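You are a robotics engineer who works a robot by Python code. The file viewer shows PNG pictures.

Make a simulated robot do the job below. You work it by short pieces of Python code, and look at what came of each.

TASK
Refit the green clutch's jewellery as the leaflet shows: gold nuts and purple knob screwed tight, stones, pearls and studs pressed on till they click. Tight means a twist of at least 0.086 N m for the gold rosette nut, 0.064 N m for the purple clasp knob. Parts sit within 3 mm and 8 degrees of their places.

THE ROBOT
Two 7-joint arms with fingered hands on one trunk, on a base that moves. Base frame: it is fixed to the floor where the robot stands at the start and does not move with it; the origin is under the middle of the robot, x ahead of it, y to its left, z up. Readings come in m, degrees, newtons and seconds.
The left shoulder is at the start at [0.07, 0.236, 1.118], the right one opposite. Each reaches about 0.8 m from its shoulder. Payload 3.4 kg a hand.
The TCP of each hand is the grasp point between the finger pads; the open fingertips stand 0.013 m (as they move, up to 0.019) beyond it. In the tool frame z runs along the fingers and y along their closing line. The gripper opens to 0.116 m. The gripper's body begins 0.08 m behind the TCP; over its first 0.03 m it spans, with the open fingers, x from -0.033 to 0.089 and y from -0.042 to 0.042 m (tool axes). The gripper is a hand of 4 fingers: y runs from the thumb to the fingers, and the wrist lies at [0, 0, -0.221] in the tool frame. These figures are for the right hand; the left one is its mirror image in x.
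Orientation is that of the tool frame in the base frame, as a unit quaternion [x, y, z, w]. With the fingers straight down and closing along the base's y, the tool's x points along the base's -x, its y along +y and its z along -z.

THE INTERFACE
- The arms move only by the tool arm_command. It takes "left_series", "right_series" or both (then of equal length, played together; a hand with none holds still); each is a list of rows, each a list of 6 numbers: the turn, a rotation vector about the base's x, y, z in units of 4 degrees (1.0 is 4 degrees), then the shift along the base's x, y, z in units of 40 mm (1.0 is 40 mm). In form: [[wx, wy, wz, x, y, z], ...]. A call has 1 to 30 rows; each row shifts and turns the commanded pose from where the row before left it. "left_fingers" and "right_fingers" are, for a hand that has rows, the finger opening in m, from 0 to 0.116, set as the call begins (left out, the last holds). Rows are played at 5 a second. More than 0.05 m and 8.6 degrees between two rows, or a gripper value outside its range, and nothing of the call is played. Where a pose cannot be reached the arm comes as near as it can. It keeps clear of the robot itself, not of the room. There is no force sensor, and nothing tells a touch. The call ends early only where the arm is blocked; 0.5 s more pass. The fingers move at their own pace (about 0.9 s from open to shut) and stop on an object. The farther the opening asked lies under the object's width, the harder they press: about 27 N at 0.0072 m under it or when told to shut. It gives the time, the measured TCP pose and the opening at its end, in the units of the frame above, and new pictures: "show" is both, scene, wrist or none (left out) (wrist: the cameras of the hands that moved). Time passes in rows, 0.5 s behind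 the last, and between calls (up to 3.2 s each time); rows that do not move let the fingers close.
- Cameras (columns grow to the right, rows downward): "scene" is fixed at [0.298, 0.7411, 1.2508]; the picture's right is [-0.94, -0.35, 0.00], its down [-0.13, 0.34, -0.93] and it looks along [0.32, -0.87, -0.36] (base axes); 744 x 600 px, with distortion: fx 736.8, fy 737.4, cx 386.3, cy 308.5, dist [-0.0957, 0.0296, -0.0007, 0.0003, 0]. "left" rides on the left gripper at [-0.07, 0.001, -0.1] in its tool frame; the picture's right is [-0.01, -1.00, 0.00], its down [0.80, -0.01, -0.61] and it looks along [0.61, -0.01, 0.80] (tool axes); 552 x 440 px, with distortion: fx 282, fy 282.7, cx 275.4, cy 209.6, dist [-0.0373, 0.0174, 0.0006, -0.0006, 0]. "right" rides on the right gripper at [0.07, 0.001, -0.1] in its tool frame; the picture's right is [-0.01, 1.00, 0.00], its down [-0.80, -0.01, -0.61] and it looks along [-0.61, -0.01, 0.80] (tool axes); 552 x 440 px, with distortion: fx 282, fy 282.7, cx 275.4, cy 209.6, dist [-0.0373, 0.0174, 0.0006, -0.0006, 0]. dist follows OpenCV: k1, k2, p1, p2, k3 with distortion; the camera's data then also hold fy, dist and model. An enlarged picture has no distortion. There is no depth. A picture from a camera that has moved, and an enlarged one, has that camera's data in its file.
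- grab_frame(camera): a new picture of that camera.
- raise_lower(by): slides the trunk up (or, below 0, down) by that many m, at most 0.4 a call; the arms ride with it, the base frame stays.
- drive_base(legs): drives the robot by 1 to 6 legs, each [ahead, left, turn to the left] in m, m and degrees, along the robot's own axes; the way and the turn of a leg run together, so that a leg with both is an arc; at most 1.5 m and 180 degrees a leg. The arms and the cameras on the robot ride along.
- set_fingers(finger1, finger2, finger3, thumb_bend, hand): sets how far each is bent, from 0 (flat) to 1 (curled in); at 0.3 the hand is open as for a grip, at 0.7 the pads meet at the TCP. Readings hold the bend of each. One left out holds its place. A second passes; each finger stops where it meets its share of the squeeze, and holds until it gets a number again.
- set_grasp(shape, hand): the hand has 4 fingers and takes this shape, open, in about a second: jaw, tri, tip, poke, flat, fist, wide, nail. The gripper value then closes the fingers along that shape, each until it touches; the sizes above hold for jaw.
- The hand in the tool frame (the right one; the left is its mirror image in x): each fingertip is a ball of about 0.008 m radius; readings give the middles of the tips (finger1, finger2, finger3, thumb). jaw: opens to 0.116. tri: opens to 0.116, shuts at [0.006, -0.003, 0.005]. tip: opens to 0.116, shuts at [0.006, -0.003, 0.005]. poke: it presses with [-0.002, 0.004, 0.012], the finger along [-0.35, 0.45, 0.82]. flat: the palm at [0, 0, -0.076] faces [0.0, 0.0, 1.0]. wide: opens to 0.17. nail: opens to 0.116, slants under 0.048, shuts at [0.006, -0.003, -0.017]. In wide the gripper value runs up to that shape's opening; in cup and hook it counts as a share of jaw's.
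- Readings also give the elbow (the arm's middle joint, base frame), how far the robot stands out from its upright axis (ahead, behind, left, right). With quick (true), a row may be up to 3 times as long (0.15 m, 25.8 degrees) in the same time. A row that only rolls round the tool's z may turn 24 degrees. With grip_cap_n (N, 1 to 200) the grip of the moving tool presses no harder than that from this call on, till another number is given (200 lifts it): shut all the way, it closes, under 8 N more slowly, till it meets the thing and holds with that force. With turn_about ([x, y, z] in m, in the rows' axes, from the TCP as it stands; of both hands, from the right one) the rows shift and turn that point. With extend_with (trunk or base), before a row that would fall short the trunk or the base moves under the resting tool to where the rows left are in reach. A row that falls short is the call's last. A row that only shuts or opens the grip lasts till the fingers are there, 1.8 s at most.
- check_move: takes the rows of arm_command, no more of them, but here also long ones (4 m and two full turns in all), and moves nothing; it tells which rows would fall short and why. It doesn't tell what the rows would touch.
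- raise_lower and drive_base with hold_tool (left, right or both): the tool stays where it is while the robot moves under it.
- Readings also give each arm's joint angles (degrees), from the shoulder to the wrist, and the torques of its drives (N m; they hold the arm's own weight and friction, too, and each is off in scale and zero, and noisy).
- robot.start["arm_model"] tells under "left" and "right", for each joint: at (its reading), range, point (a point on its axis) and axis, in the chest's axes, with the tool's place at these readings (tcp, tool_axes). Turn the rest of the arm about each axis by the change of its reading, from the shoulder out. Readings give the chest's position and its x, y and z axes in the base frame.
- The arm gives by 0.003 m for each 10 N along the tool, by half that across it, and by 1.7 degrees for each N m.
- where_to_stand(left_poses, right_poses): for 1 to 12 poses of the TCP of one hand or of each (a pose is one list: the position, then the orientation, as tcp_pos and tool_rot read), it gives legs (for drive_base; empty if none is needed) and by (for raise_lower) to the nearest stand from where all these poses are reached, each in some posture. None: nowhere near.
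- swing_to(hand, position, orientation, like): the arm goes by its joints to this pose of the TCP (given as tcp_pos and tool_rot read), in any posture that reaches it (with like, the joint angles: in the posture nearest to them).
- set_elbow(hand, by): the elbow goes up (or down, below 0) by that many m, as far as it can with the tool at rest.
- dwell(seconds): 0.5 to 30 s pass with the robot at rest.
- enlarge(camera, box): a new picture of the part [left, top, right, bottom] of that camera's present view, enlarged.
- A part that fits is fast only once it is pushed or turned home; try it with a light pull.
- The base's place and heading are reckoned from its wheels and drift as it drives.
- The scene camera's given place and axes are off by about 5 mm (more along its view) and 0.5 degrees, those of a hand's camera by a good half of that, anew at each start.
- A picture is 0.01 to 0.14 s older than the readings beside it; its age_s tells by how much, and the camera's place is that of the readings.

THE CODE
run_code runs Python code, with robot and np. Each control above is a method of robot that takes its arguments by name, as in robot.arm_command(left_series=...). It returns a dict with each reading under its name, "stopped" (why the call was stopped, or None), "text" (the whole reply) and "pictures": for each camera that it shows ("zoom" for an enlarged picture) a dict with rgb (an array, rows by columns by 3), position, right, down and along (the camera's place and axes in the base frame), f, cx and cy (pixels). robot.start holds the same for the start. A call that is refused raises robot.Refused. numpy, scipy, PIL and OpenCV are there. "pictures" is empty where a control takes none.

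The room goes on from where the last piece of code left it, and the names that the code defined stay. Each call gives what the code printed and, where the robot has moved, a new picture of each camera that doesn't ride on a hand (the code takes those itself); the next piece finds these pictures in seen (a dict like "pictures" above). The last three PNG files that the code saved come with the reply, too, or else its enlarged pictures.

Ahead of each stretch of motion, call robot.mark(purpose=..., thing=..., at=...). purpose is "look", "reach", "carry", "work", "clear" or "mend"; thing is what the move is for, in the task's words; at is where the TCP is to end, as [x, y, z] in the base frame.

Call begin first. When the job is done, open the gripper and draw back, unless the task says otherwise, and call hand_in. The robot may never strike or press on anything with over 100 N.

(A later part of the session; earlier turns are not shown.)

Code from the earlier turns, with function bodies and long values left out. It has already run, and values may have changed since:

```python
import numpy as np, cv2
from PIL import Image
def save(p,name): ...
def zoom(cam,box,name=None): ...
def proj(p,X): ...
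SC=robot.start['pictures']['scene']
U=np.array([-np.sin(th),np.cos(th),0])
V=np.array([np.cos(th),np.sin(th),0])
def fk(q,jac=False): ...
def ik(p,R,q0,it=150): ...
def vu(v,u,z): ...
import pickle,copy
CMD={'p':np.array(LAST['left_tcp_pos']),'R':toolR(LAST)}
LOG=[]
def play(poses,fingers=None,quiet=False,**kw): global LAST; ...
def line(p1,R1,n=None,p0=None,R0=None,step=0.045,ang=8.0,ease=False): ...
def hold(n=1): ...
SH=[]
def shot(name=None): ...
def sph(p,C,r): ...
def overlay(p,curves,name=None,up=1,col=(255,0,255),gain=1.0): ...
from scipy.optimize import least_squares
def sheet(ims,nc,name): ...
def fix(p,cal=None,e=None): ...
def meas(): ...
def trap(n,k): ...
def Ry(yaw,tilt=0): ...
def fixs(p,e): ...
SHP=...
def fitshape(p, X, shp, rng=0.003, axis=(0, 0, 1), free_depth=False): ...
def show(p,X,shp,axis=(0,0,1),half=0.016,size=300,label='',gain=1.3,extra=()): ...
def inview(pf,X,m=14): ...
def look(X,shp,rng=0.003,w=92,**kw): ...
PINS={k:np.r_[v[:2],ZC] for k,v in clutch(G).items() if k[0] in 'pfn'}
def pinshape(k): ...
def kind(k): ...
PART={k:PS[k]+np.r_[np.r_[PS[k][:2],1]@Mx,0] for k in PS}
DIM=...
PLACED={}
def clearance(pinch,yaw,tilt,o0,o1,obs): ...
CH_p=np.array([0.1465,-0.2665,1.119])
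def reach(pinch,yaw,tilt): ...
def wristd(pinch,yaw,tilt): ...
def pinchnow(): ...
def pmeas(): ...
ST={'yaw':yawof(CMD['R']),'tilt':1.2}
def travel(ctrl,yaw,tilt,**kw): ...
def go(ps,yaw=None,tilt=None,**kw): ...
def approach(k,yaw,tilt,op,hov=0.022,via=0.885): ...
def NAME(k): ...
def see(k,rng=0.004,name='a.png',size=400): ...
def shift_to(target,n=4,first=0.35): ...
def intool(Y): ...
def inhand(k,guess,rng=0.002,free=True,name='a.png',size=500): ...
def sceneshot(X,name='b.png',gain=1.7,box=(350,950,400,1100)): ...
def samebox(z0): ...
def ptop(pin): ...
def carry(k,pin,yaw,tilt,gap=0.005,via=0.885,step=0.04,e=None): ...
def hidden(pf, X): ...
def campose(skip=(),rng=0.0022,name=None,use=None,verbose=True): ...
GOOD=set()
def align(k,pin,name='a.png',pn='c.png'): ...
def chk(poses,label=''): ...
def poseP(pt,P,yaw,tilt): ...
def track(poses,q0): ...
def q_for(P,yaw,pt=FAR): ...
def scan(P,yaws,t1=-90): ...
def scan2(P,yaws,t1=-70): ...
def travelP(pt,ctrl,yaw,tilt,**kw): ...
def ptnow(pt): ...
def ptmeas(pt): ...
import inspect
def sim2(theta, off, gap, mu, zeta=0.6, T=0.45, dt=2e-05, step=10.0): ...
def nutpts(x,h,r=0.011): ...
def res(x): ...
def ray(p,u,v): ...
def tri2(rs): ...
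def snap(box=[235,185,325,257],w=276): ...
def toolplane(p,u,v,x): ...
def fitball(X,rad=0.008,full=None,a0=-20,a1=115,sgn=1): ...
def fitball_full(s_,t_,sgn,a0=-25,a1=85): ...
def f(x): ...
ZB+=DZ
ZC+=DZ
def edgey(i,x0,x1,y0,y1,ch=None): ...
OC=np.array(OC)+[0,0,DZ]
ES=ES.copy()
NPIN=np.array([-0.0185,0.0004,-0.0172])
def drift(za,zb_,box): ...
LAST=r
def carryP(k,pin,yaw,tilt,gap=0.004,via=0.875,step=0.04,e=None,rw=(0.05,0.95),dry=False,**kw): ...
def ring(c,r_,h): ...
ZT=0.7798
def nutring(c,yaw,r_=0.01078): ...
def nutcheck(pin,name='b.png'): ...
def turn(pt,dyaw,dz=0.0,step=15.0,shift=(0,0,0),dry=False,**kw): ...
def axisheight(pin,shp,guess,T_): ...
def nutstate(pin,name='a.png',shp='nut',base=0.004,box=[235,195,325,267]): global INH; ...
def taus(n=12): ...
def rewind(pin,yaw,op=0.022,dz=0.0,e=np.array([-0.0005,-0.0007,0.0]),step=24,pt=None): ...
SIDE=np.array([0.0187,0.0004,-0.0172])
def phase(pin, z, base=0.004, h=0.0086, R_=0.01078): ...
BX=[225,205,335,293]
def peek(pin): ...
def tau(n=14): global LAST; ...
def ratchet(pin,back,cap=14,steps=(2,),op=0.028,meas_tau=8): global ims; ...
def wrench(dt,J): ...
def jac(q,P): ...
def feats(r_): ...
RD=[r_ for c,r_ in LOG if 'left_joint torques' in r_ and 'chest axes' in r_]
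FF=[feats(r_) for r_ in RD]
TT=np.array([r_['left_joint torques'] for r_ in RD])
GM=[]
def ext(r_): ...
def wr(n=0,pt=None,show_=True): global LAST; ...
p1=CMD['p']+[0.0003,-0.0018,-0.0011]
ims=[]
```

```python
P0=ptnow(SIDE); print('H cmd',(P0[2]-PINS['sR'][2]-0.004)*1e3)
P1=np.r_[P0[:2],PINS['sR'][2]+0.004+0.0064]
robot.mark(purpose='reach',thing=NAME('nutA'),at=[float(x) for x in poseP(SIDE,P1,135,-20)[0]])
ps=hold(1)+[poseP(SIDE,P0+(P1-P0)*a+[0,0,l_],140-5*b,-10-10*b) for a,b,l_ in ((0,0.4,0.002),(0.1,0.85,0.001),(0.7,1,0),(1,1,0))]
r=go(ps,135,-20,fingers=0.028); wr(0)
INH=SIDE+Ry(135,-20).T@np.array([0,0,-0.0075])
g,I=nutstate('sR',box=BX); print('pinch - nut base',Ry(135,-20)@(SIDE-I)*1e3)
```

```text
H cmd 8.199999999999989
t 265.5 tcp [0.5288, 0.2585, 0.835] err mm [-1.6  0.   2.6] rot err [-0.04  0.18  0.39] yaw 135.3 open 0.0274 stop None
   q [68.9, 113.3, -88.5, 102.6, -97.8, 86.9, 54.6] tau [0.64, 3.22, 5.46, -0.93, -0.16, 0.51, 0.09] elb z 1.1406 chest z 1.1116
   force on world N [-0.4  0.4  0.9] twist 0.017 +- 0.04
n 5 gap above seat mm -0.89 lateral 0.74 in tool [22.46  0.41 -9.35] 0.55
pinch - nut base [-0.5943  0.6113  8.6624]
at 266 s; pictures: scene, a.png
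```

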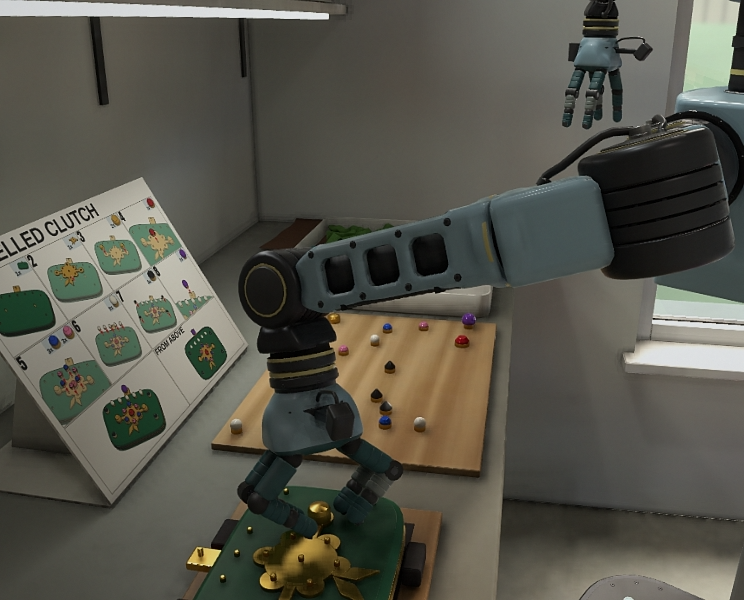

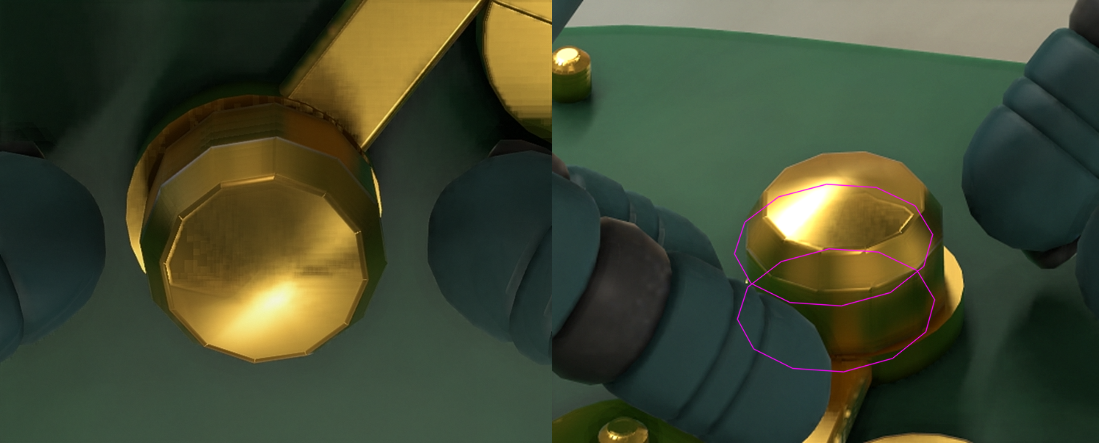

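```python
ims=[]
robot.mark(purpose='work',thing=NAME('nutA'),at=[float(x) for x in CMD['p']])
p1=CMD['p']+[0.0004,-0.0004,-0.0014]
r=play([(p1,CMD['R'])]*6,fingers=0.0,grip_cap_n=22); peek('sR'); wr(0)
for dy in (-14,-14):
    r=turn(SIDE,dy,step=16,quiet=True); peek('sR'); x=wr(3)
    if x[3]<-0.14: break
Image.fromarray(np.hstack(ims)).save('a.png')
```

```text
t 267.3 tcp [0.5294, 0.2579, 0.8322] err mm [-1.4 -0.2  1.2] rot err [0.06 0.14 0.37] yaw 135.3 open 0.0037 stop None
   q [68.7, 112.8, -88.7, 102.3, -97.9, 86.7, 54.8] tau [0.97, 3.38, 5.68, -1.01, -0.12, 0.57, 0.0] elb z 1.1409 chest z 1.1116
   yaw 135 nut corners at 9.5 rel. hand 24.5 tips [[18.5, 17.5, -18.1], [19.5, -14.6, -17.9]] tau7 0.0
   force on world N [-0.6  0.   2.1] twist -0.063 +- 0.04
   yaw 121 nut corners at 8.5 rel. hand 7.5 tips [[18.9, 16.3, -19.0], [19.3, -14.0, -18.6]] tau7 -0.05
   force on world N [0.5 0.6 2.1] twist -0.12 +- 0.02
   yaw 107 nut corners at 3.5 rel. hand 16.5 tips [[19.3, 15.7, -19.5], [19.1, -13.5, -20.1]] tau7 0.01
   force on world N [-2.9  3.6  4.4] twist -0.04 +- 0.02
at 272 s; pictures: scene, a.png
```

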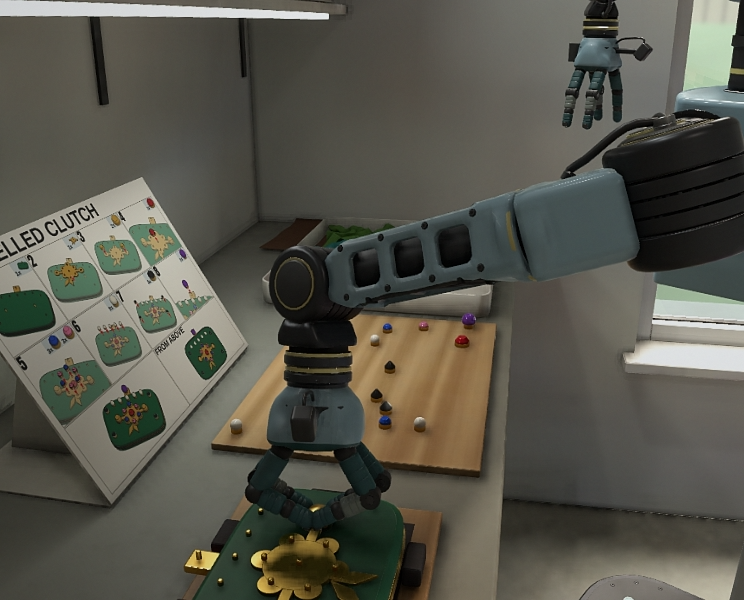

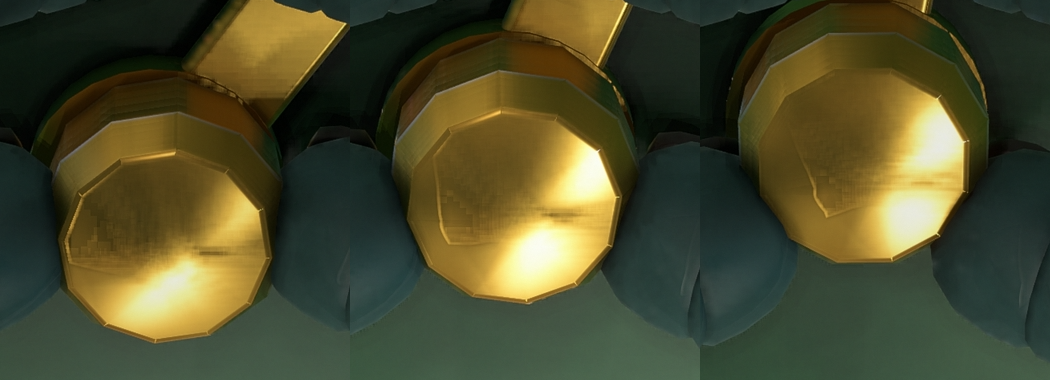

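```python
robot.mark(purpose='clear',thing=NAME('nutA'),at=[float(x) for x in CMD['p']+[0,0,0.03]])
z_before=zoom('scene',[170,440,450,600])
r=play(hold(2)+line(CMD['p']+[0,0,0.035],CMD['R'],n=3,ease=True),fingers=0.03)
HOLD=None; PLACED['nutA']=(PINS['sR']+[0,0,0.004],'sR')
shot('a.png'); pf=fix(SH[-1]['full']); Image.fromarray(overlay(pf,[ptop(k) for k in PINS],up=2)).save('a.png')
zs=fixs(zoom('scene',[170,440,450,600]),ES); Image.fromarray(overlay(zs,[ptop(k) for k in PINS],gain=1.3)).save('b.png')
```

```text
t 274.5 tcp [0.54, 0.2639, 0.8677] err mm [-0.6  0.1  1.7] rot err [ 0.22 -0.16  0.48] yaw 107.6 open 0.0302 stop None
   q [72.2, 119.0, -86.7, 110.3, -104.3, 84.9, 29.7] tau [0.89, 2.4, 5.5, -1.18, -0.21, 0.31, -0.01] elb z 1.1491 chest z 1.1164
at 274 s; pictures: scene, a.png, b.png
```

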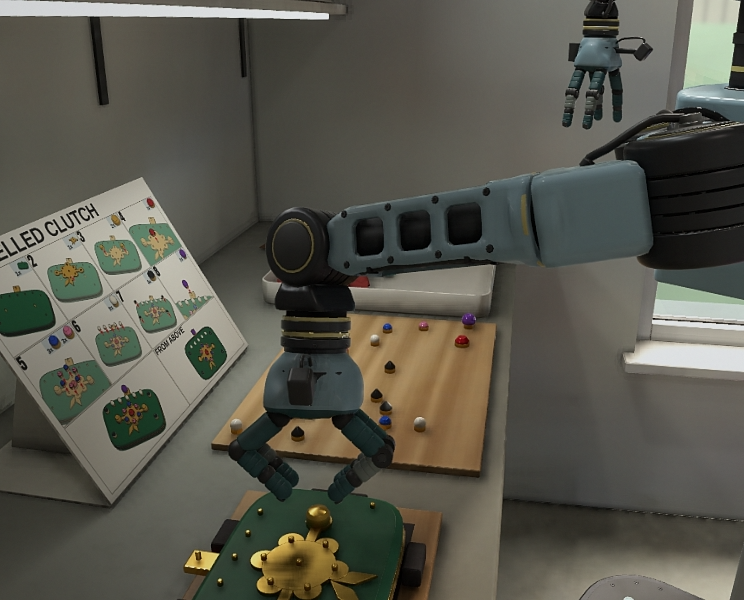

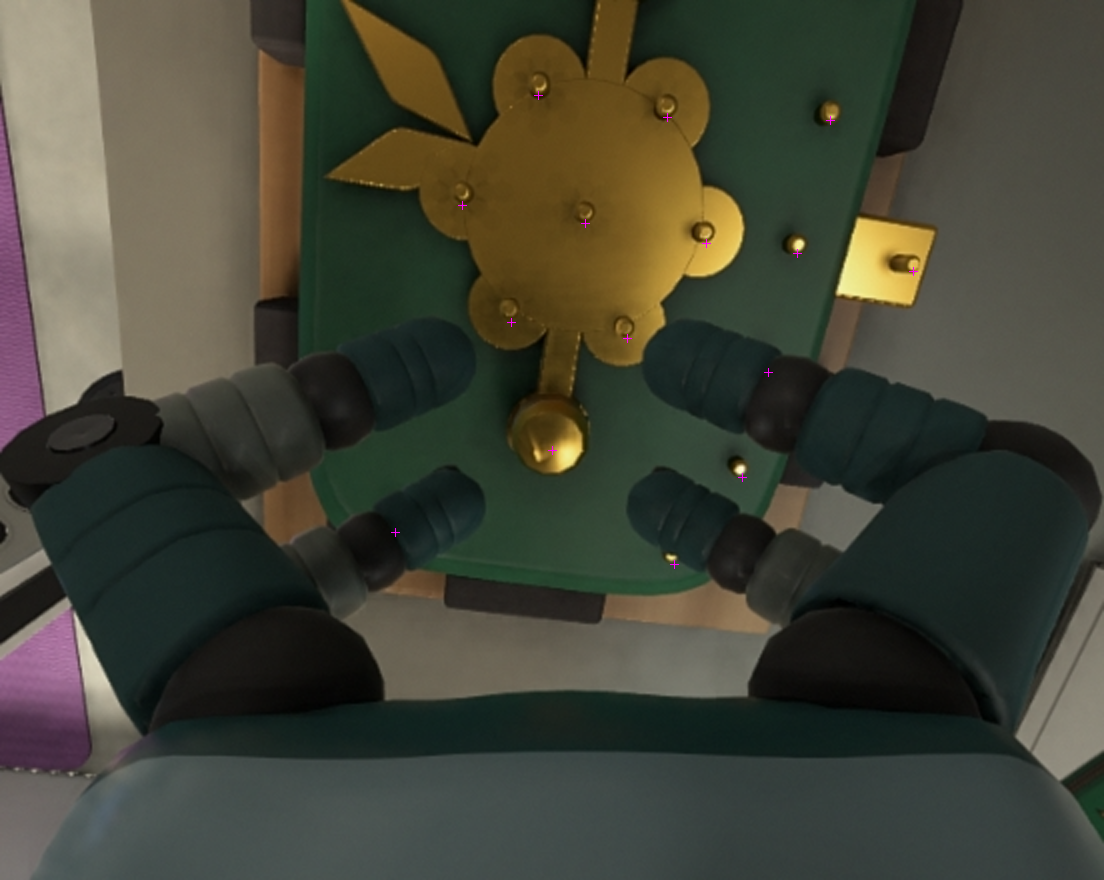

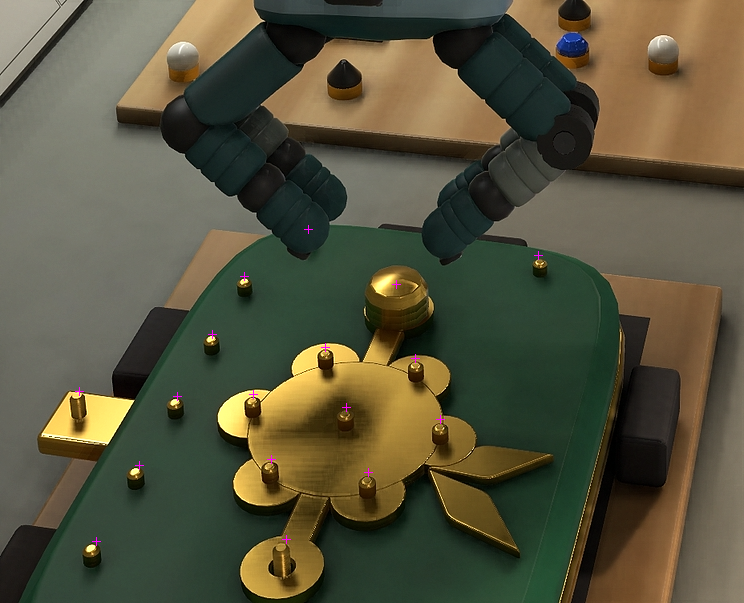

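```python
SCF=fixs(SC,ES)
for k in PINS: print(k,np.round(proj(SCF,ptop(k))),end=' ')
try:
    z=zoom('scene',[140,590,264,690],'a.png'); print(z['f'],z['cx'],z['cy'])
except Exception as e: print('ERR',e)
try:
    z=zoom('scene',[140,590,340,600],'b.png'); print(z['f'],z['cx'],z['cy'])
except Exception as e: print('ERR',e)
```

```text
p1 [206. 605.] p2 [221. 578.] p3 [235. 552.] p4 [248. 529.] p5 [260. 508.] fL [207. 638.] fR [284. 490.] nL [320. 656.] nR [372. 500.] sL [277. 606.] sR [318. 511.] clasp [198. 550.] r0 [264. 552.] r60 [271. 576.] r120 [308. 581.] r180 [335. 562.] r240 [325. 539.] r300 [291. 535.] rc [299. 557.] ERR 690 is not a number from 0 to 600
2664.5 914.0 -579.6
at 274 s; pictures: b.png
```

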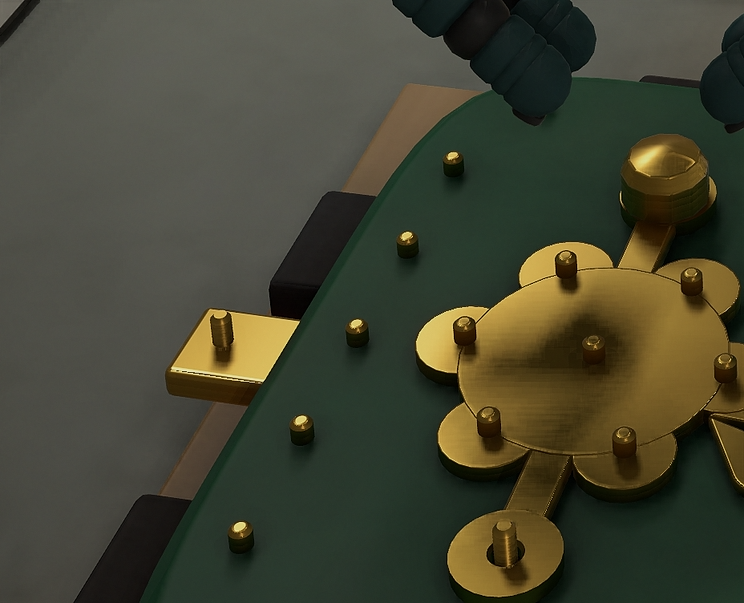

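```python
CLP=['p1','p2','p3','p4','p5','fL','fR','nL','nR','sL','sR','clasp']; RSP=['rc','r0','r60','r120','r180','r240','r300']
def rigid2(A,B):
    ca,cb=A.mean(0),B.mean(0); a,b=A-ca,B-cb; th=np.arctan2((a[:,0]*b[:,1]-a[:,1]*b[:,0]).sum(),(a*b).sum()) if len(A)>1 else 0.
    Rm=np.array([[np.cos(th),-np.sin(th)],[np.sin(th),np.cos(th)]]); return Rm,cb-Rm@ca,np.degrees(th)
def robustfit(keys,M):
    keys=[k for k in keys if k in M]
    while len(keys)>=2:
        A=np.array([PINS[k][:2] for k in keys]); B=np.array([M[k][:2] for k in keys]); Rm,t,th=rigid2(A,B); e=np.linalg.norm(A@Rm.T+t-B,axis=1)*1e3
        if e.max()<0.6 or len(keys)<=3: return Rm,t,th,dict(zip(keys,np.round(e,2).tolist()))
        keys.pop(int(e.argmax()))
def refit(rng=0.004,apply=True,name='c.png',skip=(),joint=False):
    global OC
    z=fixs(zoom('scene',[183,590,393,600]),ES); z2=fixs(zoom('scene',[183,470,393,600]),ES); z['_c']={}; z2['_c']={}; M={}; ims=[]; used={pn:k for k,(X,pn) in PLACED.items()}
    for k in PINS:
        if k in skip or k=='clasp': continue
        if k in used and (used[k] not in GOOD or kind(used[k]) in('nut','knob')): continue
        shp=SHP[kind(used[k])] if k in used else pinshape(k)
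        zz=z if proj(SCF,ptop(k))[1]>545 else z2
        if not inview(zz,ptop(k),25) or not inview(zz,PINS[k],20): continue
        Y,sc=fitshape(zz,PINS[k],shp,rng); ims.append(show(zz,Y,shp,half=0.012 if k in used else 0.008,size=130,label=k+' %.2f'%sc))
        if sc>0.4: M[k]=Y
    if name: sheet(ims,9,name)
    for nm,grp in ((('all',CLP+RSP),) if joint else (('clutch',CLP),('rosette',RSP))):
        o=robustfit(grp,M)
        if o is None: print(nm,'not seen'); continue
        Rm,t,th,e=o; c=np.mean([PINS[k][:2] for k in grp],0); print(nm,'shift mm',np.round((Rm@c+t-c)*1e3,2),'turn',round(th,2),e)
        if apply:
            for k in grp: PINS[k]=np.r_[Rm@PINS[k][:2]+t,PINS[k][2]]
            if nm!='rosette': OC=np.r_[Rm@OC[:2]+t,OC[2]]
    if apply:
        for k,(X,pn) in list(PLACED.items()): PLACED[k]=(np.r_[PINS[pn][:2],X[2]],pn)
    return M
PINS0=copy.deepcopy(PINS)
M=refit()
mid=(PINS['sL']+PINS['sR'])/2; print('rosette centre - middle of studs mm',(PINS['rc']-mid)[:2]*1e3)
d1=PINS['r0']-PINS['r180']; d2=PINS['sL']-PINS['sR']; print('angle',np.degrees(np.arctan2(d1[1],d1[0]))-np.degrees(np.arctan2(d2[1],d2[0]))+90)
```

```text
clutch shift mm [-0.62  2.63] turn -0.64 {'p3': 0.07, 'p4': 0.01, 'p5': 0.07}
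rosette shift mm [-0.99  2.83] turn -0.93 {'rc': 0.07, 'r0': 0.11, 'r240': 0.08, 'r300': 0.21}
rosette centre - middle of studs mm [ 0.2093 -0.7131]
angle -0.7604773033524737
at 274 s; pictures: c.png
```

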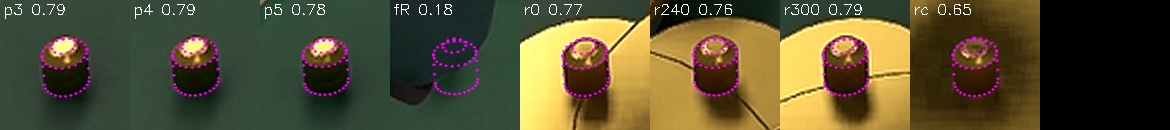

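```python
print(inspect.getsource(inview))
def inview(p,X,m=10):
    H,W=p['rgb'].shape[:2]
    if (np.asarray(X)-p['position'])@p['along']<0.03: return False
    u_,v_=proj(p,X); return m<u_<W-m and m<v_<H-m
M=refit(rng=0.002)
mid=(PINS['sL']+PINS['sR'])/2; print('rosette centre - middle of studs mm',(PINS['rc']-mid)[:2]*1e3)
d1=PINS['r0']-PINS['r180']; d2=PINS['sL']-PINS['sR']; print('angle',np.degrees(np.arctan2(d1[1],d1[0]))-np.degrees(np.arctan2(d2[1],d2[0]))+90)
print({k:np.round([X[:2]@V[:2],X[:2]@U[:2],X[2]-ZC],4).tolist() for k,X in PINS.items()})
print({k:np.round([X[:2]@V[:2],X[:2]@U[:2],X[2]-ZB],4).tolist() for k,X in PART.items()})
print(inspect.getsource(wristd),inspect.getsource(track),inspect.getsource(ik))
```

```text
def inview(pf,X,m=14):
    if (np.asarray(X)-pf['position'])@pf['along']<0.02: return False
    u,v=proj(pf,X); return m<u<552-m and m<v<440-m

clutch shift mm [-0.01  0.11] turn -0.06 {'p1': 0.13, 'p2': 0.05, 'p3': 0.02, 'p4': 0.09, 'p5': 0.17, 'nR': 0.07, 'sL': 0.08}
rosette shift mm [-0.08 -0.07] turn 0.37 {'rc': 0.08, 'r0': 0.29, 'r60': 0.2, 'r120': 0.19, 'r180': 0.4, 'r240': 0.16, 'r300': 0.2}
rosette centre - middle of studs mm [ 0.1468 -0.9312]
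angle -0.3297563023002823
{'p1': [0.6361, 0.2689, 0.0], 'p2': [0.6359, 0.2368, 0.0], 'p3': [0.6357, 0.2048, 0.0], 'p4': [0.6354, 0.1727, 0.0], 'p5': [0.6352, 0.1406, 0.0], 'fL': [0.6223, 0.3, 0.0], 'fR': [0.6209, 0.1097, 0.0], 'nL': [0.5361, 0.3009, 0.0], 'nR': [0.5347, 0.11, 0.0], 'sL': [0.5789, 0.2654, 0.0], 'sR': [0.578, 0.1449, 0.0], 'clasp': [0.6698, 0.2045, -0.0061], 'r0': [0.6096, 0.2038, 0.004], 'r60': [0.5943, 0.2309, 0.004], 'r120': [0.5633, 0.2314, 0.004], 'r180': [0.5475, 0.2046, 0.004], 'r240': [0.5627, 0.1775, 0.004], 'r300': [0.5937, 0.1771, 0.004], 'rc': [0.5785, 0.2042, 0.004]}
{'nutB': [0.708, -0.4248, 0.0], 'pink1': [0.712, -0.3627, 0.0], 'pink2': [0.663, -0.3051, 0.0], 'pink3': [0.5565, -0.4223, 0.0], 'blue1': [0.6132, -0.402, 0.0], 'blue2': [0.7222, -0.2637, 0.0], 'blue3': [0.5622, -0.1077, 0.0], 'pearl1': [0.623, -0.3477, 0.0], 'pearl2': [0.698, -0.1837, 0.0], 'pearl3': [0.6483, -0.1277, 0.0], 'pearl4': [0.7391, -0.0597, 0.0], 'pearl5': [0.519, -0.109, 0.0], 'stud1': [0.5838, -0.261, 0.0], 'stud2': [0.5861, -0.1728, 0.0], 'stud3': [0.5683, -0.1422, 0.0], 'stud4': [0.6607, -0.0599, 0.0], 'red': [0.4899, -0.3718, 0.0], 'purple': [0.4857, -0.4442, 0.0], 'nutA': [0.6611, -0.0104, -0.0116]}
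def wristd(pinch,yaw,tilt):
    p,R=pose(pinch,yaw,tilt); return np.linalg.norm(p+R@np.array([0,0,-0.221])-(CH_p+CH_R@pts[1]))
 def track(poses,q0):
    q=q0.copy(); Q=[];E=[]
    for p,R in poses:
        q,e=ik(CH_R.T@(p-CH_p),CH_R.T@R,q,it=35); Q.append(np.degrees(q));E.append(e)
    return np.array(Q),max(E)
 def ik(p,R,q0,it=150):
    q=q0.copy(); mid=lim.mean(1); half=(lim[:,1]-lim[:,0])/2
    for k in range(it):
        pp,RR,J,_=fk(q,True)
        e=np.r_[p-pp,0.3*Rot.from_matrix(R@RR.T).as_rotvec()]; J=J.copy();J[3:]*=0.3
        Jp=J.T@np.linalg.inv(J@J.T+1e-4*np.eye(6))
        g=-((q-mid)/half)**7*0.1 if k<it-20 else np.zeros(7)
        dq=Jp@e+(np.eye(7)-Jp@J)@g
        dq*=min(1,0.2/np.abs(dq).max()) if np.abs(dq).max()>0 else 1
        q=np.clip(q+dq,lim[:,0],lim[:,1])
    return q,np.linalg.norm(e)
at 274 s; pictures: c.png
```

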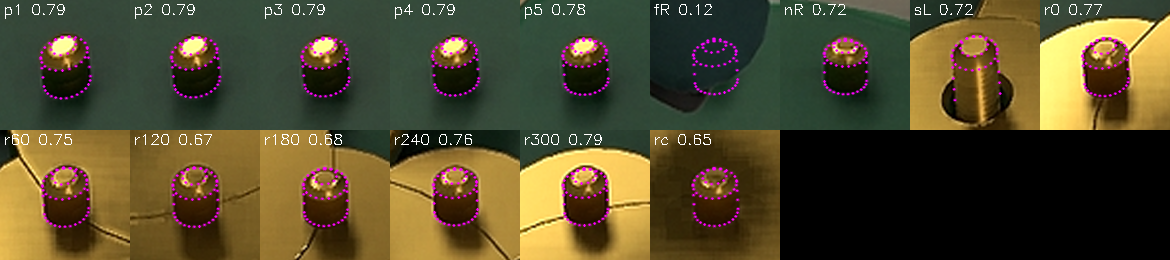

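```python
zs=fixs(zoom('scene',[290,265,500,375]),ES)
cur=[PART[k]+[0,0,DIM[kind(k)][1]] for k in PART if k not in PLACED]
for u_ in (-0.47,-0.49,-0.51): cur.append(np.array([vu(0.45,u_,ZT),vu(0.80,u_,ZT)]))
Image.fromarray(overlay(zs,cur,gain=1.1)).save('a.png')
print(CH_p, LAST['chest position'])
for yaw in (100,130,160,175):
    p_,R_=poseP(NPIN,PART['nutB']+[0,0,0.016],yaw,0)
    q0=np.radians(LAST['left_joint angles']); Q,e=track(line(p_,R_,n=12),q0); print(yaw,np.round(Q[-1]),round(e,4))
```

```text
[ 0.1465 -0.2665  1.119 ] [0.1462, -0.2657, 1.1164]
100 [ 78.  13. -89.  40. -96.  80.  56.] 0.0
130 [ 78.  11. -89.  35. -96.  80.  83.] 0.0
160 [ 78.  11. -89.  34. -96.  80. 111.] 0.0
175 [ 78.  12. -88.  35. -96.  80. 126.] 0.0
at 274 s; pictures: a.png
```

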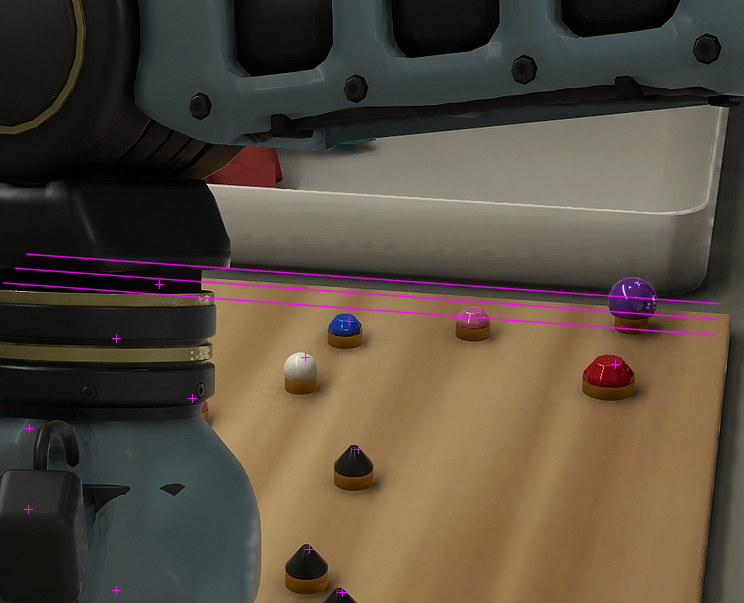

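```python
HB={'nut':0.0156,'stone':0.0146,'red':0.015,'spike':0.0146}
def hover(k,pt,yaw,tilt,op,H,hov=0.016,via=0.875,e=np.array([-0.001,-0.0005,0.0008]),dry=False,lift=True,rw=(0.05,0.97)):
    X=PART[k]+[0,0,H]; p0=ptnow(pt); end=X+[0,0,hov]-e; mid=(p0+end)/2; mid[2]=via-0.012; mid+=V*max(0,0.58-mid@V)
    ctrl=[p0]+([np.r_[p0[:2],max(via+0.025,p0[2])]] if lift else [])+[mid,np.r_[end[:2],via-0.01],end]
    ps=travelP(pt,ctrl,yaw,tilt,k=2,rot_window=rw)
    if dry: return ps
    robot.mark(purpose='reach',thing=NAME(k),at=[float(x) for x in poseP(pt,X,yaw,tilt)[0]])
    return go(ps,yaw,tilt,fingers=op)
def locate(k,pt,rng=0.004,name='a.png',size=400,w=110):
    shot(); Y,sc,z=look(PART[k],SHP[kind(k)],rng=rng,w=w); Yf,scf=fitshape(z,Y,SHP[kind(k)],rng=0.0005,free_depth=True); tp,Rt=meas()
    zr=(np.array(LAST['left_tcp_pos'])-tp)[2]
    print(k,'moved mm',np.round((Y-PART[k])*1e3,1),'score',round(sc,2),'pinch-part',np.round((tp+Rt@pt-Y)*1e3,1),'reading dz',round(zr*1e3,1),'size dz',round((Yf-Y)[2]*1e3,1))
    if name: Image.fromarray(show(z,Y,SHP[kind(k)],size=size,label=k)).save(name)
    return Y,z,tp+Rt@pt-Y+[0,0,zr*0.5]
r=hover('nutB',NPIN,165,0,0.026,HB['nut'],lift=False)
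Y,z,dP=locate('nutB',NPIN,rng=0.005); PART['nutB']=Y; save(SH[-1]['full'],'b.png')
```

```text
t 278.3 tcp [0.79, -0.2989, 0.8078] err mm [-1.  -2.3  4.4] rot err [-0.11  0.01  0.07] yaw 165.1 open 0.0268 stop None
   q [78.1, 14.6, -80.7, 41.1, -102.2, 85.3, 119.3] tau [12.66, 0.33, 3.79, 0.75, 0.0, 0.1, 0.12] elb z 1.0623 chest z 1.1126
nutB moved mm [ 0.5 -3.8  0. ] score 0.42 pinch-part [-3.1  2.5 36.6] reading dz -1.4 size dz 2.1
at 278 s; pictures: scene, a.png, b.png
```

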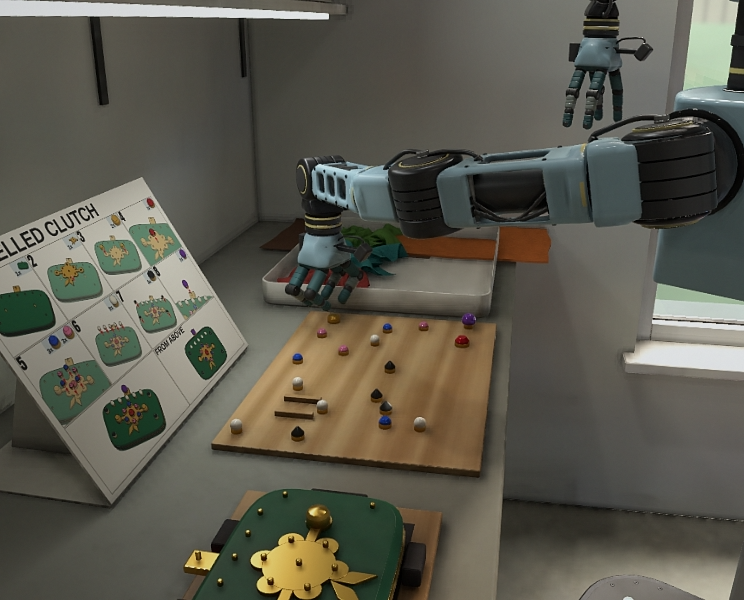

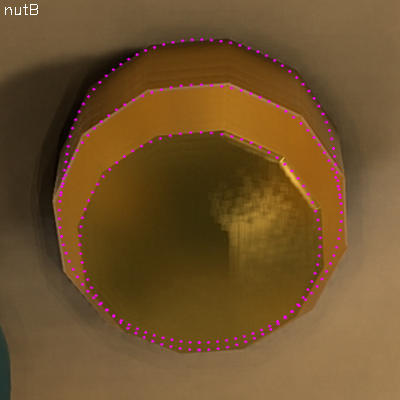

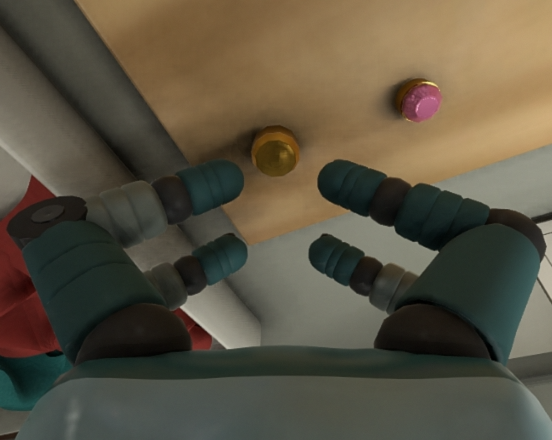

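```python
def descend(dP,H,n=4,dyaw=0,pt=None,first=0.5,**kw):
    pt=NPIN if pt is None else pt
    d=np.array([0,0,H])-dP; P0=ptnow(pt); y0=ST['yaw']
    ps=[poseP(pt,P0+np.r_[d[:2]*min(1,a/first),d[2]*a],y0+dyaw*min(1,a/first),ST['tilt']) for a in trap(n,1)]
    return go(ps,y0+dyaw,ST['tilt'],**kw)
ph=phase_=None
r=descend(dP,HB['nut']+0.0005,dyaw=4)
Y,z,dP=locate('nutB',NPIN); wr(0,NPIN)
u,v=proj(SCF,Y+[0,0,0.012]); zs=fixs(zoom('scene',[u-32,v-26,u+32,v+26]),ES); tp,Rt=meas()
Image.fromarray(overlay(zs,[sph(zs,tp+Rt@np.array(t_),0.0076) for t_ in LAST['left_fingertips']]+nutring(Y,ST['yaw'])[:2],gain=1.4)).save('b.png')
```

```text
t 279.7 tcp [0.7953, -0.2994, 0.7857] err mm [ 0.8 -1.6  2.1] rot err [0.02 0.23 0.1 ] yaw 169.1 open 0.0268 stop None
   q [76.7, 10.2, -81.0, 32.2, -102.4, 82.5, 119.0] tau [13.26, -0.5, 3.6, 0.4, 0.02, 0.04, 0.03] elb z 1.0546 chest z 1.1126
nutB moved mm [ 1.3 -0.1  0. ] score 0.44 pinch-part [ 2.3 -0.1 13.3] reading dz -0.1 size dz 0.8
   force on world N [0.6 0.1 1.2] twist -0.009 +- 0.04
at 280 s; pictures: scene, a.png, b.png
```

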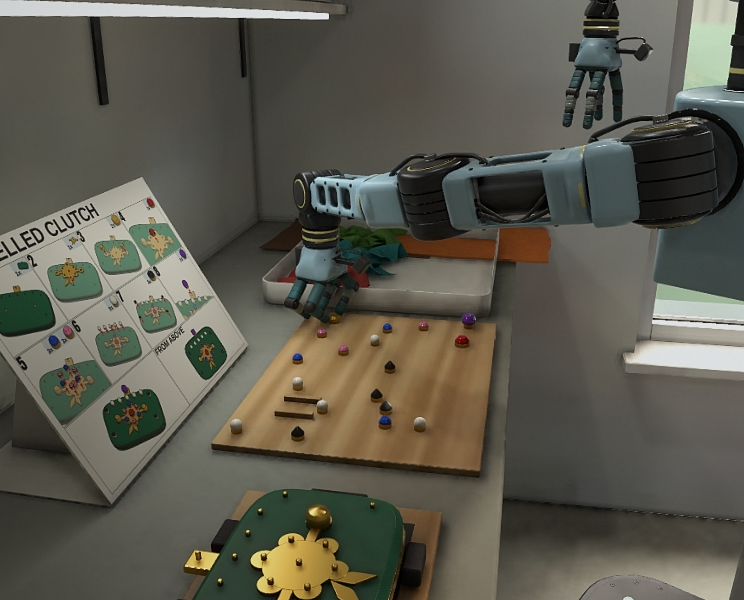

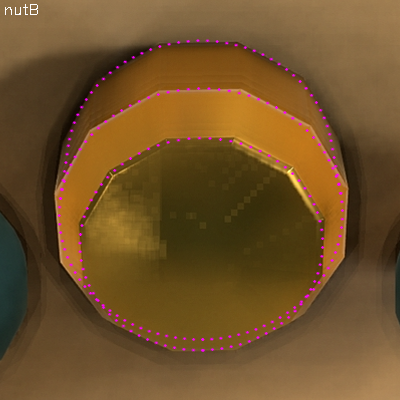

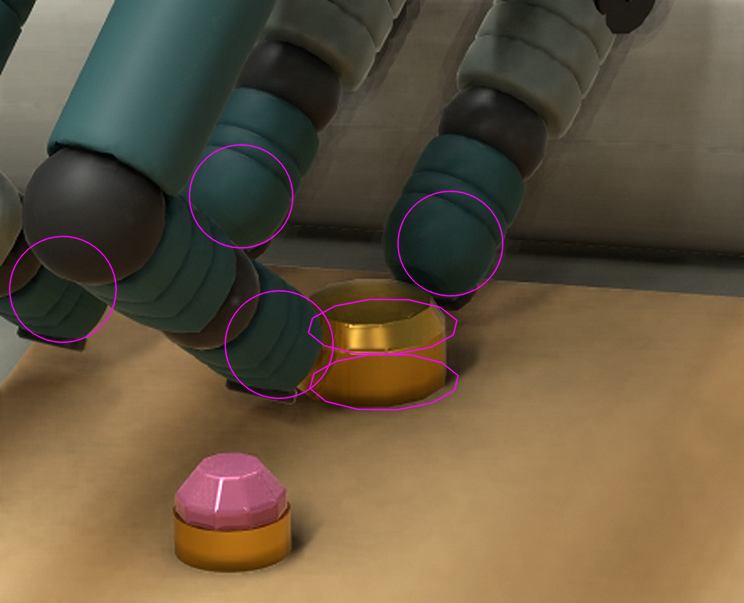

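```python
PART['nutB']=Y
r=descend(dP,HB['nut'],n=2,first=0.5)
Y,z,dP=locate('nutB',NPIN,name=None)
if np.hypot(*dP[:2])<0.0013 and abs(dP[2]-HB['nut'])<0.0009:
    r=play(hold(3),fingers=0.0,grip_cap_n=5); print(r['left_fingertips'])
    Y,z,dP=locate('nutB',NPIN); zoom('left',[215,110,345,214],'b.png')
```

```text
t 281.3 tcp [0.7927, -0.297, 0.7876] err mm [0.6 0.7 1.6] rot err [0.02 0.23 0.22] yaw 169.2 open 0.0268 stop None
   q [76.6, 12.3, -81.0, 36.1, -102.5, 83.1, 120.8] tau [12.83, 0.27, 4.04, 0.85, 0.05, 0.14, 0.09] elb z 1.0542 chest z 1.1126
nutB moved mm [0.  0.1 0. ] score 0.41 pinch-part [-0.5  2.4 16.4] reading dz -1.3 size dz 1.5
at 281 s; pictures: scene, 937_zoom.png
```

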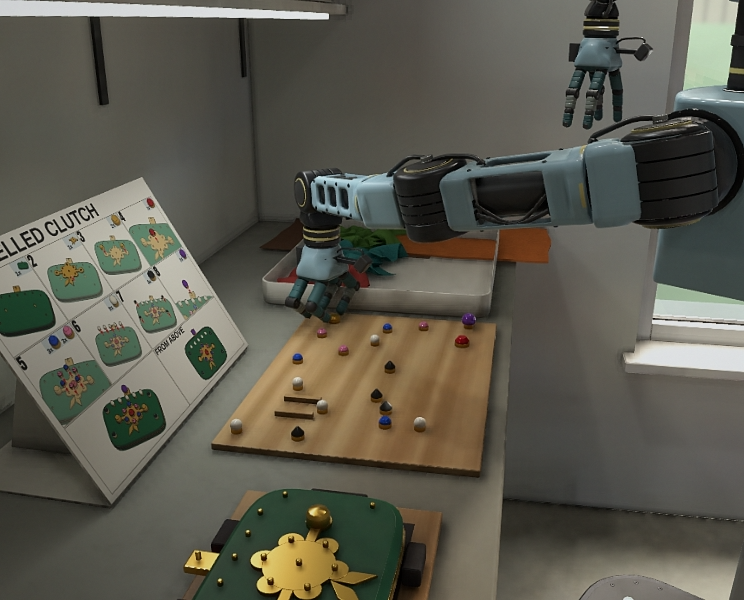

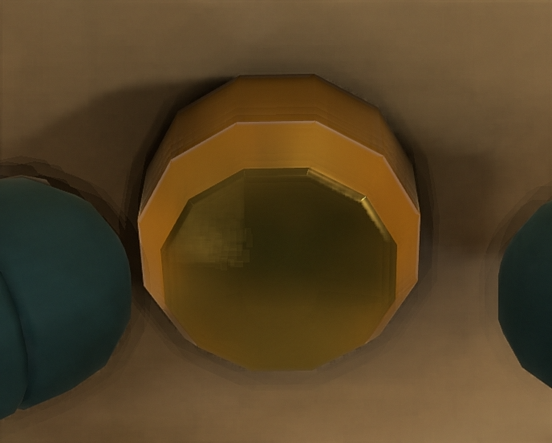

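```python
p1=CMD['p']+[0.0002,-0.0012,0]
r=play([(p1,CMD['R'])]*4,fingers=0.0,grip_cap_n=5); print(r['left_fingertips'])
Y,z,dP=locate('nutB',NPIN,name=None); tp,Rt=meas(); I0=Rt.T@(-dP)+NPIN; za=zoom('left',[215,110,345,214])
robot.mark(purpose='carry',thing=NAME('nutB'),at=[float(x) for x in CMD['p']+[0,0,0.005]])
r=play(line(CMD['p']+[0,0,0.006],CMD['R'],n=2)); print(r['left_fingertips']); shot()
zb=zoom('left',[215,110,345,214]); Image.fromarray(np.hstack([za['rgb'],zb['rgb']])).save('a.png')
I,z=inhand('nutB',I0,free=False,name=None); I2,z=inhand('nutB',I0,free=True,name=None)
```

```text
t 282.7 tcp [0.7913, -0.2977, 0.7879] err mm [-1.   1.2  1.9] rot err [0.02 0.23 0.1 ] yaw 169.1 open 0.0094 stop None
   q [76.6, 11.9, -81.0, 35.7, -102.5, 83.0, 120.7] tau [12.55, 0.16, 3.96, 0.53, 0.1, 0.09, 0.09] elb z 1.0542 chest z 1.1126
[[-0.0189, 0.0155, -0.0186], [0.0189, 0.0078, -0.0173], [0.0184, -0.0072, -0.0178], [-0.0191, -0.0151, -0.0179]]
nutB moved mm [-2.   0.8  0. ] score 0.4 pinch-part [-0.9  0.2 14.7] reading dz 0.6 size dz 0.0
t 283.6 tcp [0.7918, -0.2998, 0.7935] err mm [-0.5 -0.9  1.5] rot err [0.02 0.23 0.22] yaw 169.2 open 0.0079 stop None
   q [77.1, 12.3, -80.9, 36.6, -102.4, 83.7, 121.2] tau [13.87, -0.09, 4.01, 0.48, 0.02, 0.19, -0.03] elb z 1.056 chest z 1.1126
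[[-0.0191, 0.0142, -0.0176], [0.0186, 0.0065, -0.0189], [0.0184, -0.005, -0.019], [-0.0187, -0.0133, -0.0176]]
nutB in tool [-18.04   0.41  -2.18] change [-0.51  0.03  0.  ] score 0.34
nutB in tool [-17.63   0.38  -1.33] change [-0.1   0.    0.86] score 0.35
at 284 s; pictures: scene, a.png
```

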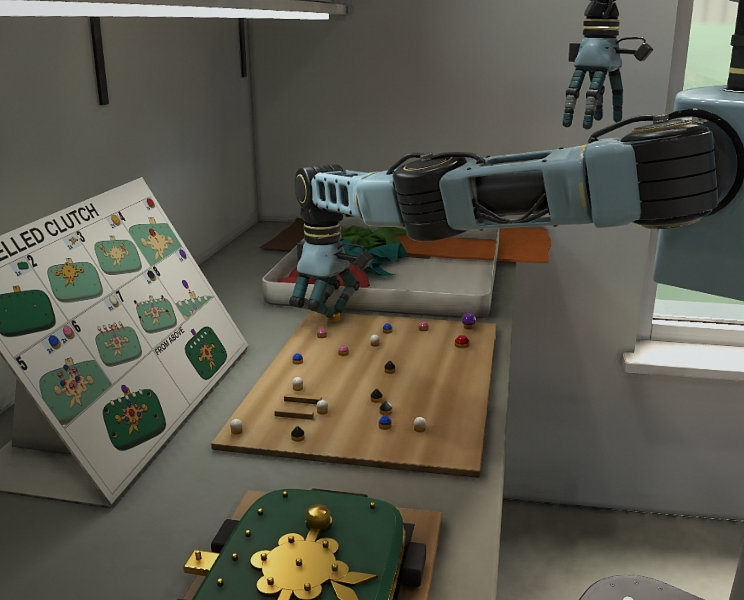

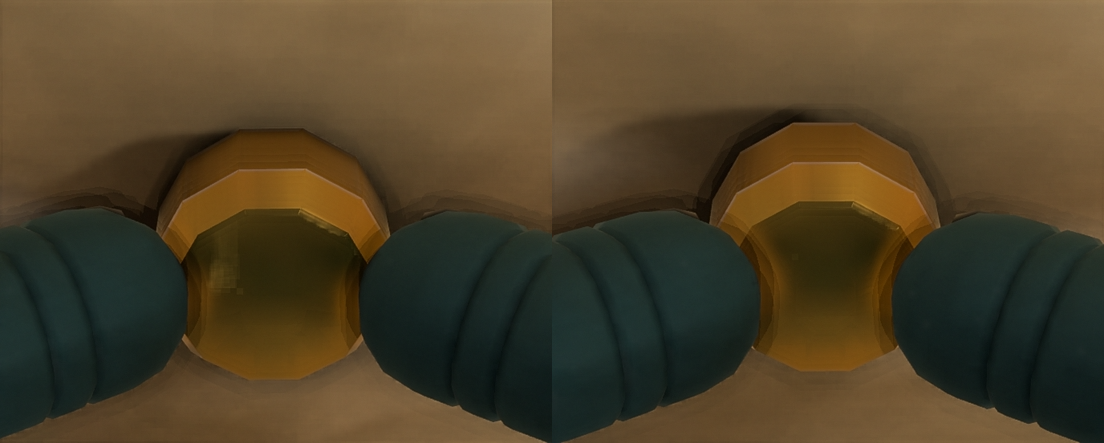

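```python
zc=zoom('left',[215,110,345,214]); print(drift(zb,zc,(190,110,360,260)))
HOLD='nutB'; INH=np.array([-0.0176,0.0004,-0.0011])
ps=carryP('nutB','sL',272,0,gap=0.004,via=0.885,step=0.046,e=np.array([-0.001,-0.001,0.001]),dry=True); print(len(ps))
for p_,R_ in ps[::2]: 
    q_=p_+R_@INH; print(np.round([q_[:2]@V[:2],q_[:2]@U[:2],q_[2]-ZC],3),end=' ')
r=carryP('nutB','sL',272,0,gap=0.004,via=0.885,step=0.046,e=np.array([-0.001,-0.001,0.001])); print(r['left_fingertips'])
d,df=align('nutB','sL'); 
zs=fixs(zoom('scene',[215,590,339,600]),ES); X=ptop('sL')
Image.fromarray(overlay(zs,[X]+nutring(X+d,272)[:2],gain=1.4)).save('b.png')
```

```text
(np.float64(0.0), np.float64(0.0), 0.999)
20
[ 0.71  -0.426 -0.028] [ 0.702 -0.384  0.003] [ 0.686 -0.301  0.024] [ 0.671 -0.216  0.036] [ 0.655 -0.131  0.043] [ 0.639 -0.046  0.047] [0.623 0.04  0.049] [0.606 0.125 0.047] [0.591 0.21  0.04 ] [0.581 0.261 0.024] t 288.9 tcp [0.5234, 0.3826, 0.8475] err mm [0.7 0.3 1.6] rot err [ 0.   -0.16 -0.06] yaw -88.1 open 0.0002 stop None
   q [74.2, 115.6, -93.9, 69.6, -76.9, 75.3, 152.2] tau [-0.91, 3.66, 5.23, -0.9, 0.0, 0.07, 0.15] elb z 1.1435 chest z 1.1163
[[-0.0195, 0.0058, -0.0173], [0.0186, 0.0063, -0.0155], [0.0196, -0.0056, -0.0158], [-0.0188, -0.0065, -0.0184]]
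cam corr mm [-0.39 -1.01 -0.16] mrad [-0.1 -0.   0.4] pins {'p2': 0.12, 'r60': 0.12, 'r120': 0.05}
in hand change (same height) [ 0.64 -0.67 -0.  ] 0.17 free [ 1.28 -0.6   1.15] 0.18
part bottom - pin top mm [-0.95  1.5   3.98] free [-0.89  2.14  2.83]
at 289 s; pictures: scene, c.png, a.png, b.png
```

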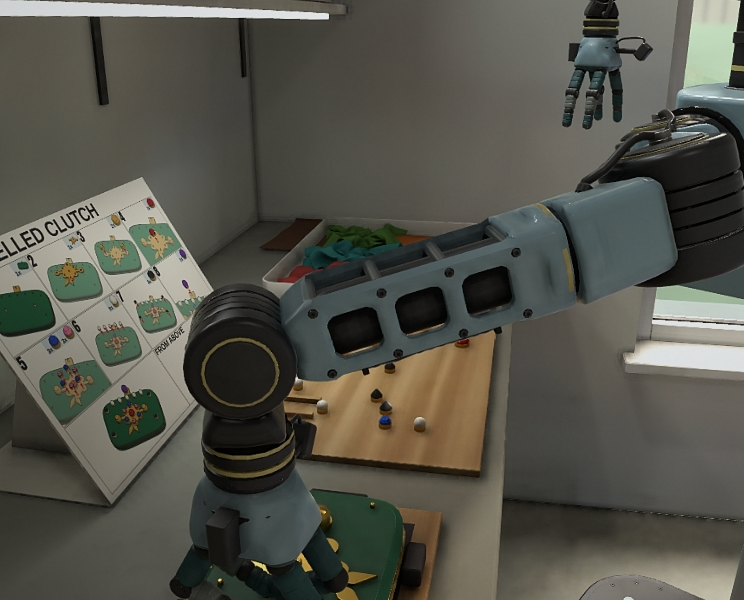

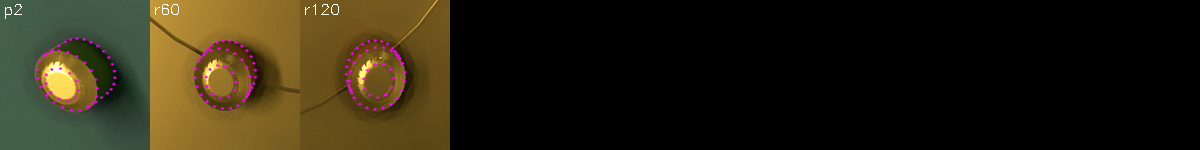

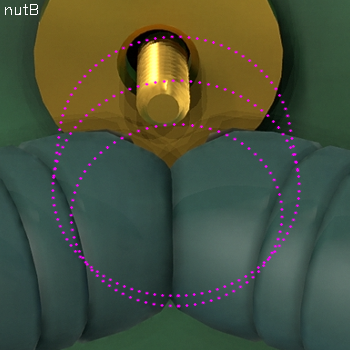

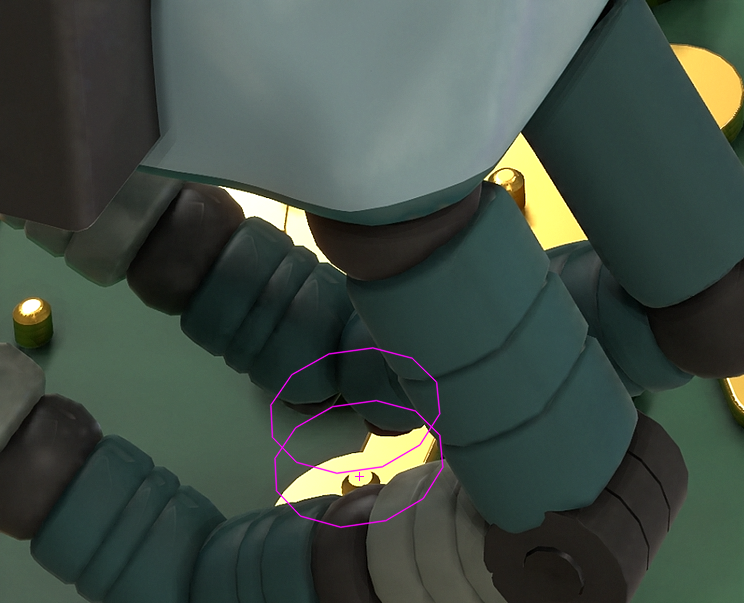

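```python
HOLD=None
shot('a.png'); zoom('scene',[170,290,510,600],'b.png'); r=robot.grab_frame(camera='right'); save(r['pictures']['right'],'c.png')
```

```text
at 289 s; pictures: a.png, b.png, c.png
```

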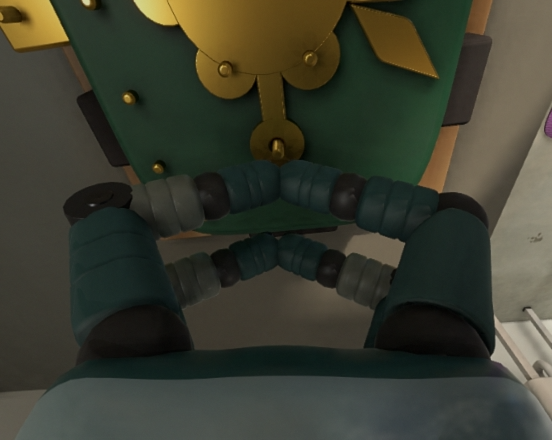

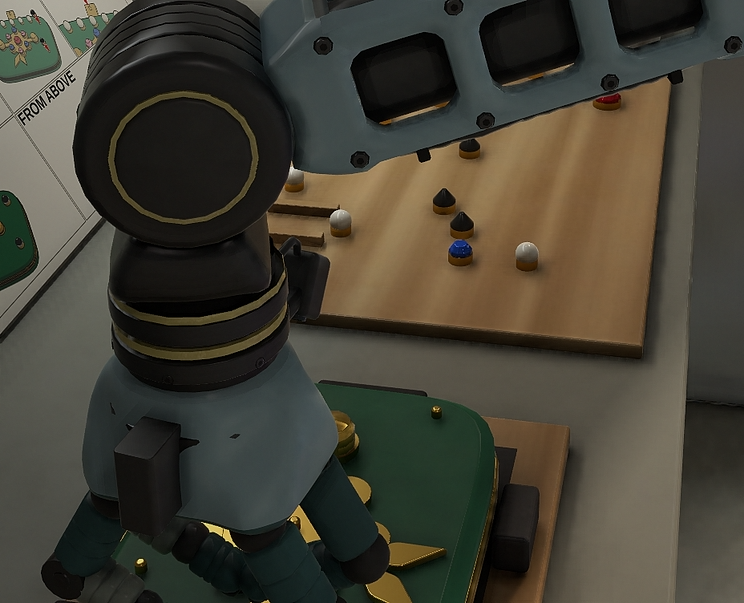

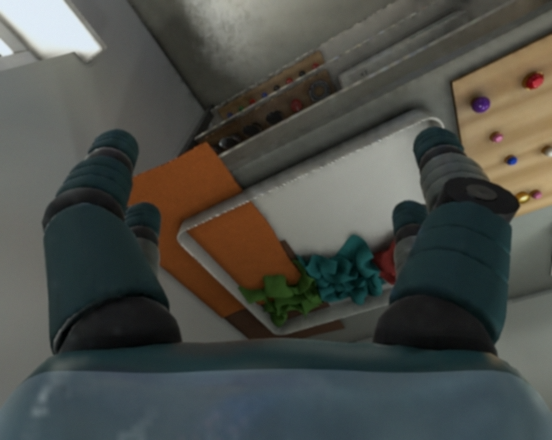

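```python
zr=zoom('right',[490,160,552,220],'a.png'); zr2=zoom('right',[440,50,552,230])
Image.fromarray(overlay(zr2,[PART[k]+[0,0,0.008] for k in PART if k not in PLACED],gain=1.0)).save('b.png')
```

```text
at 289 s; pictures: a.png, b.png
```

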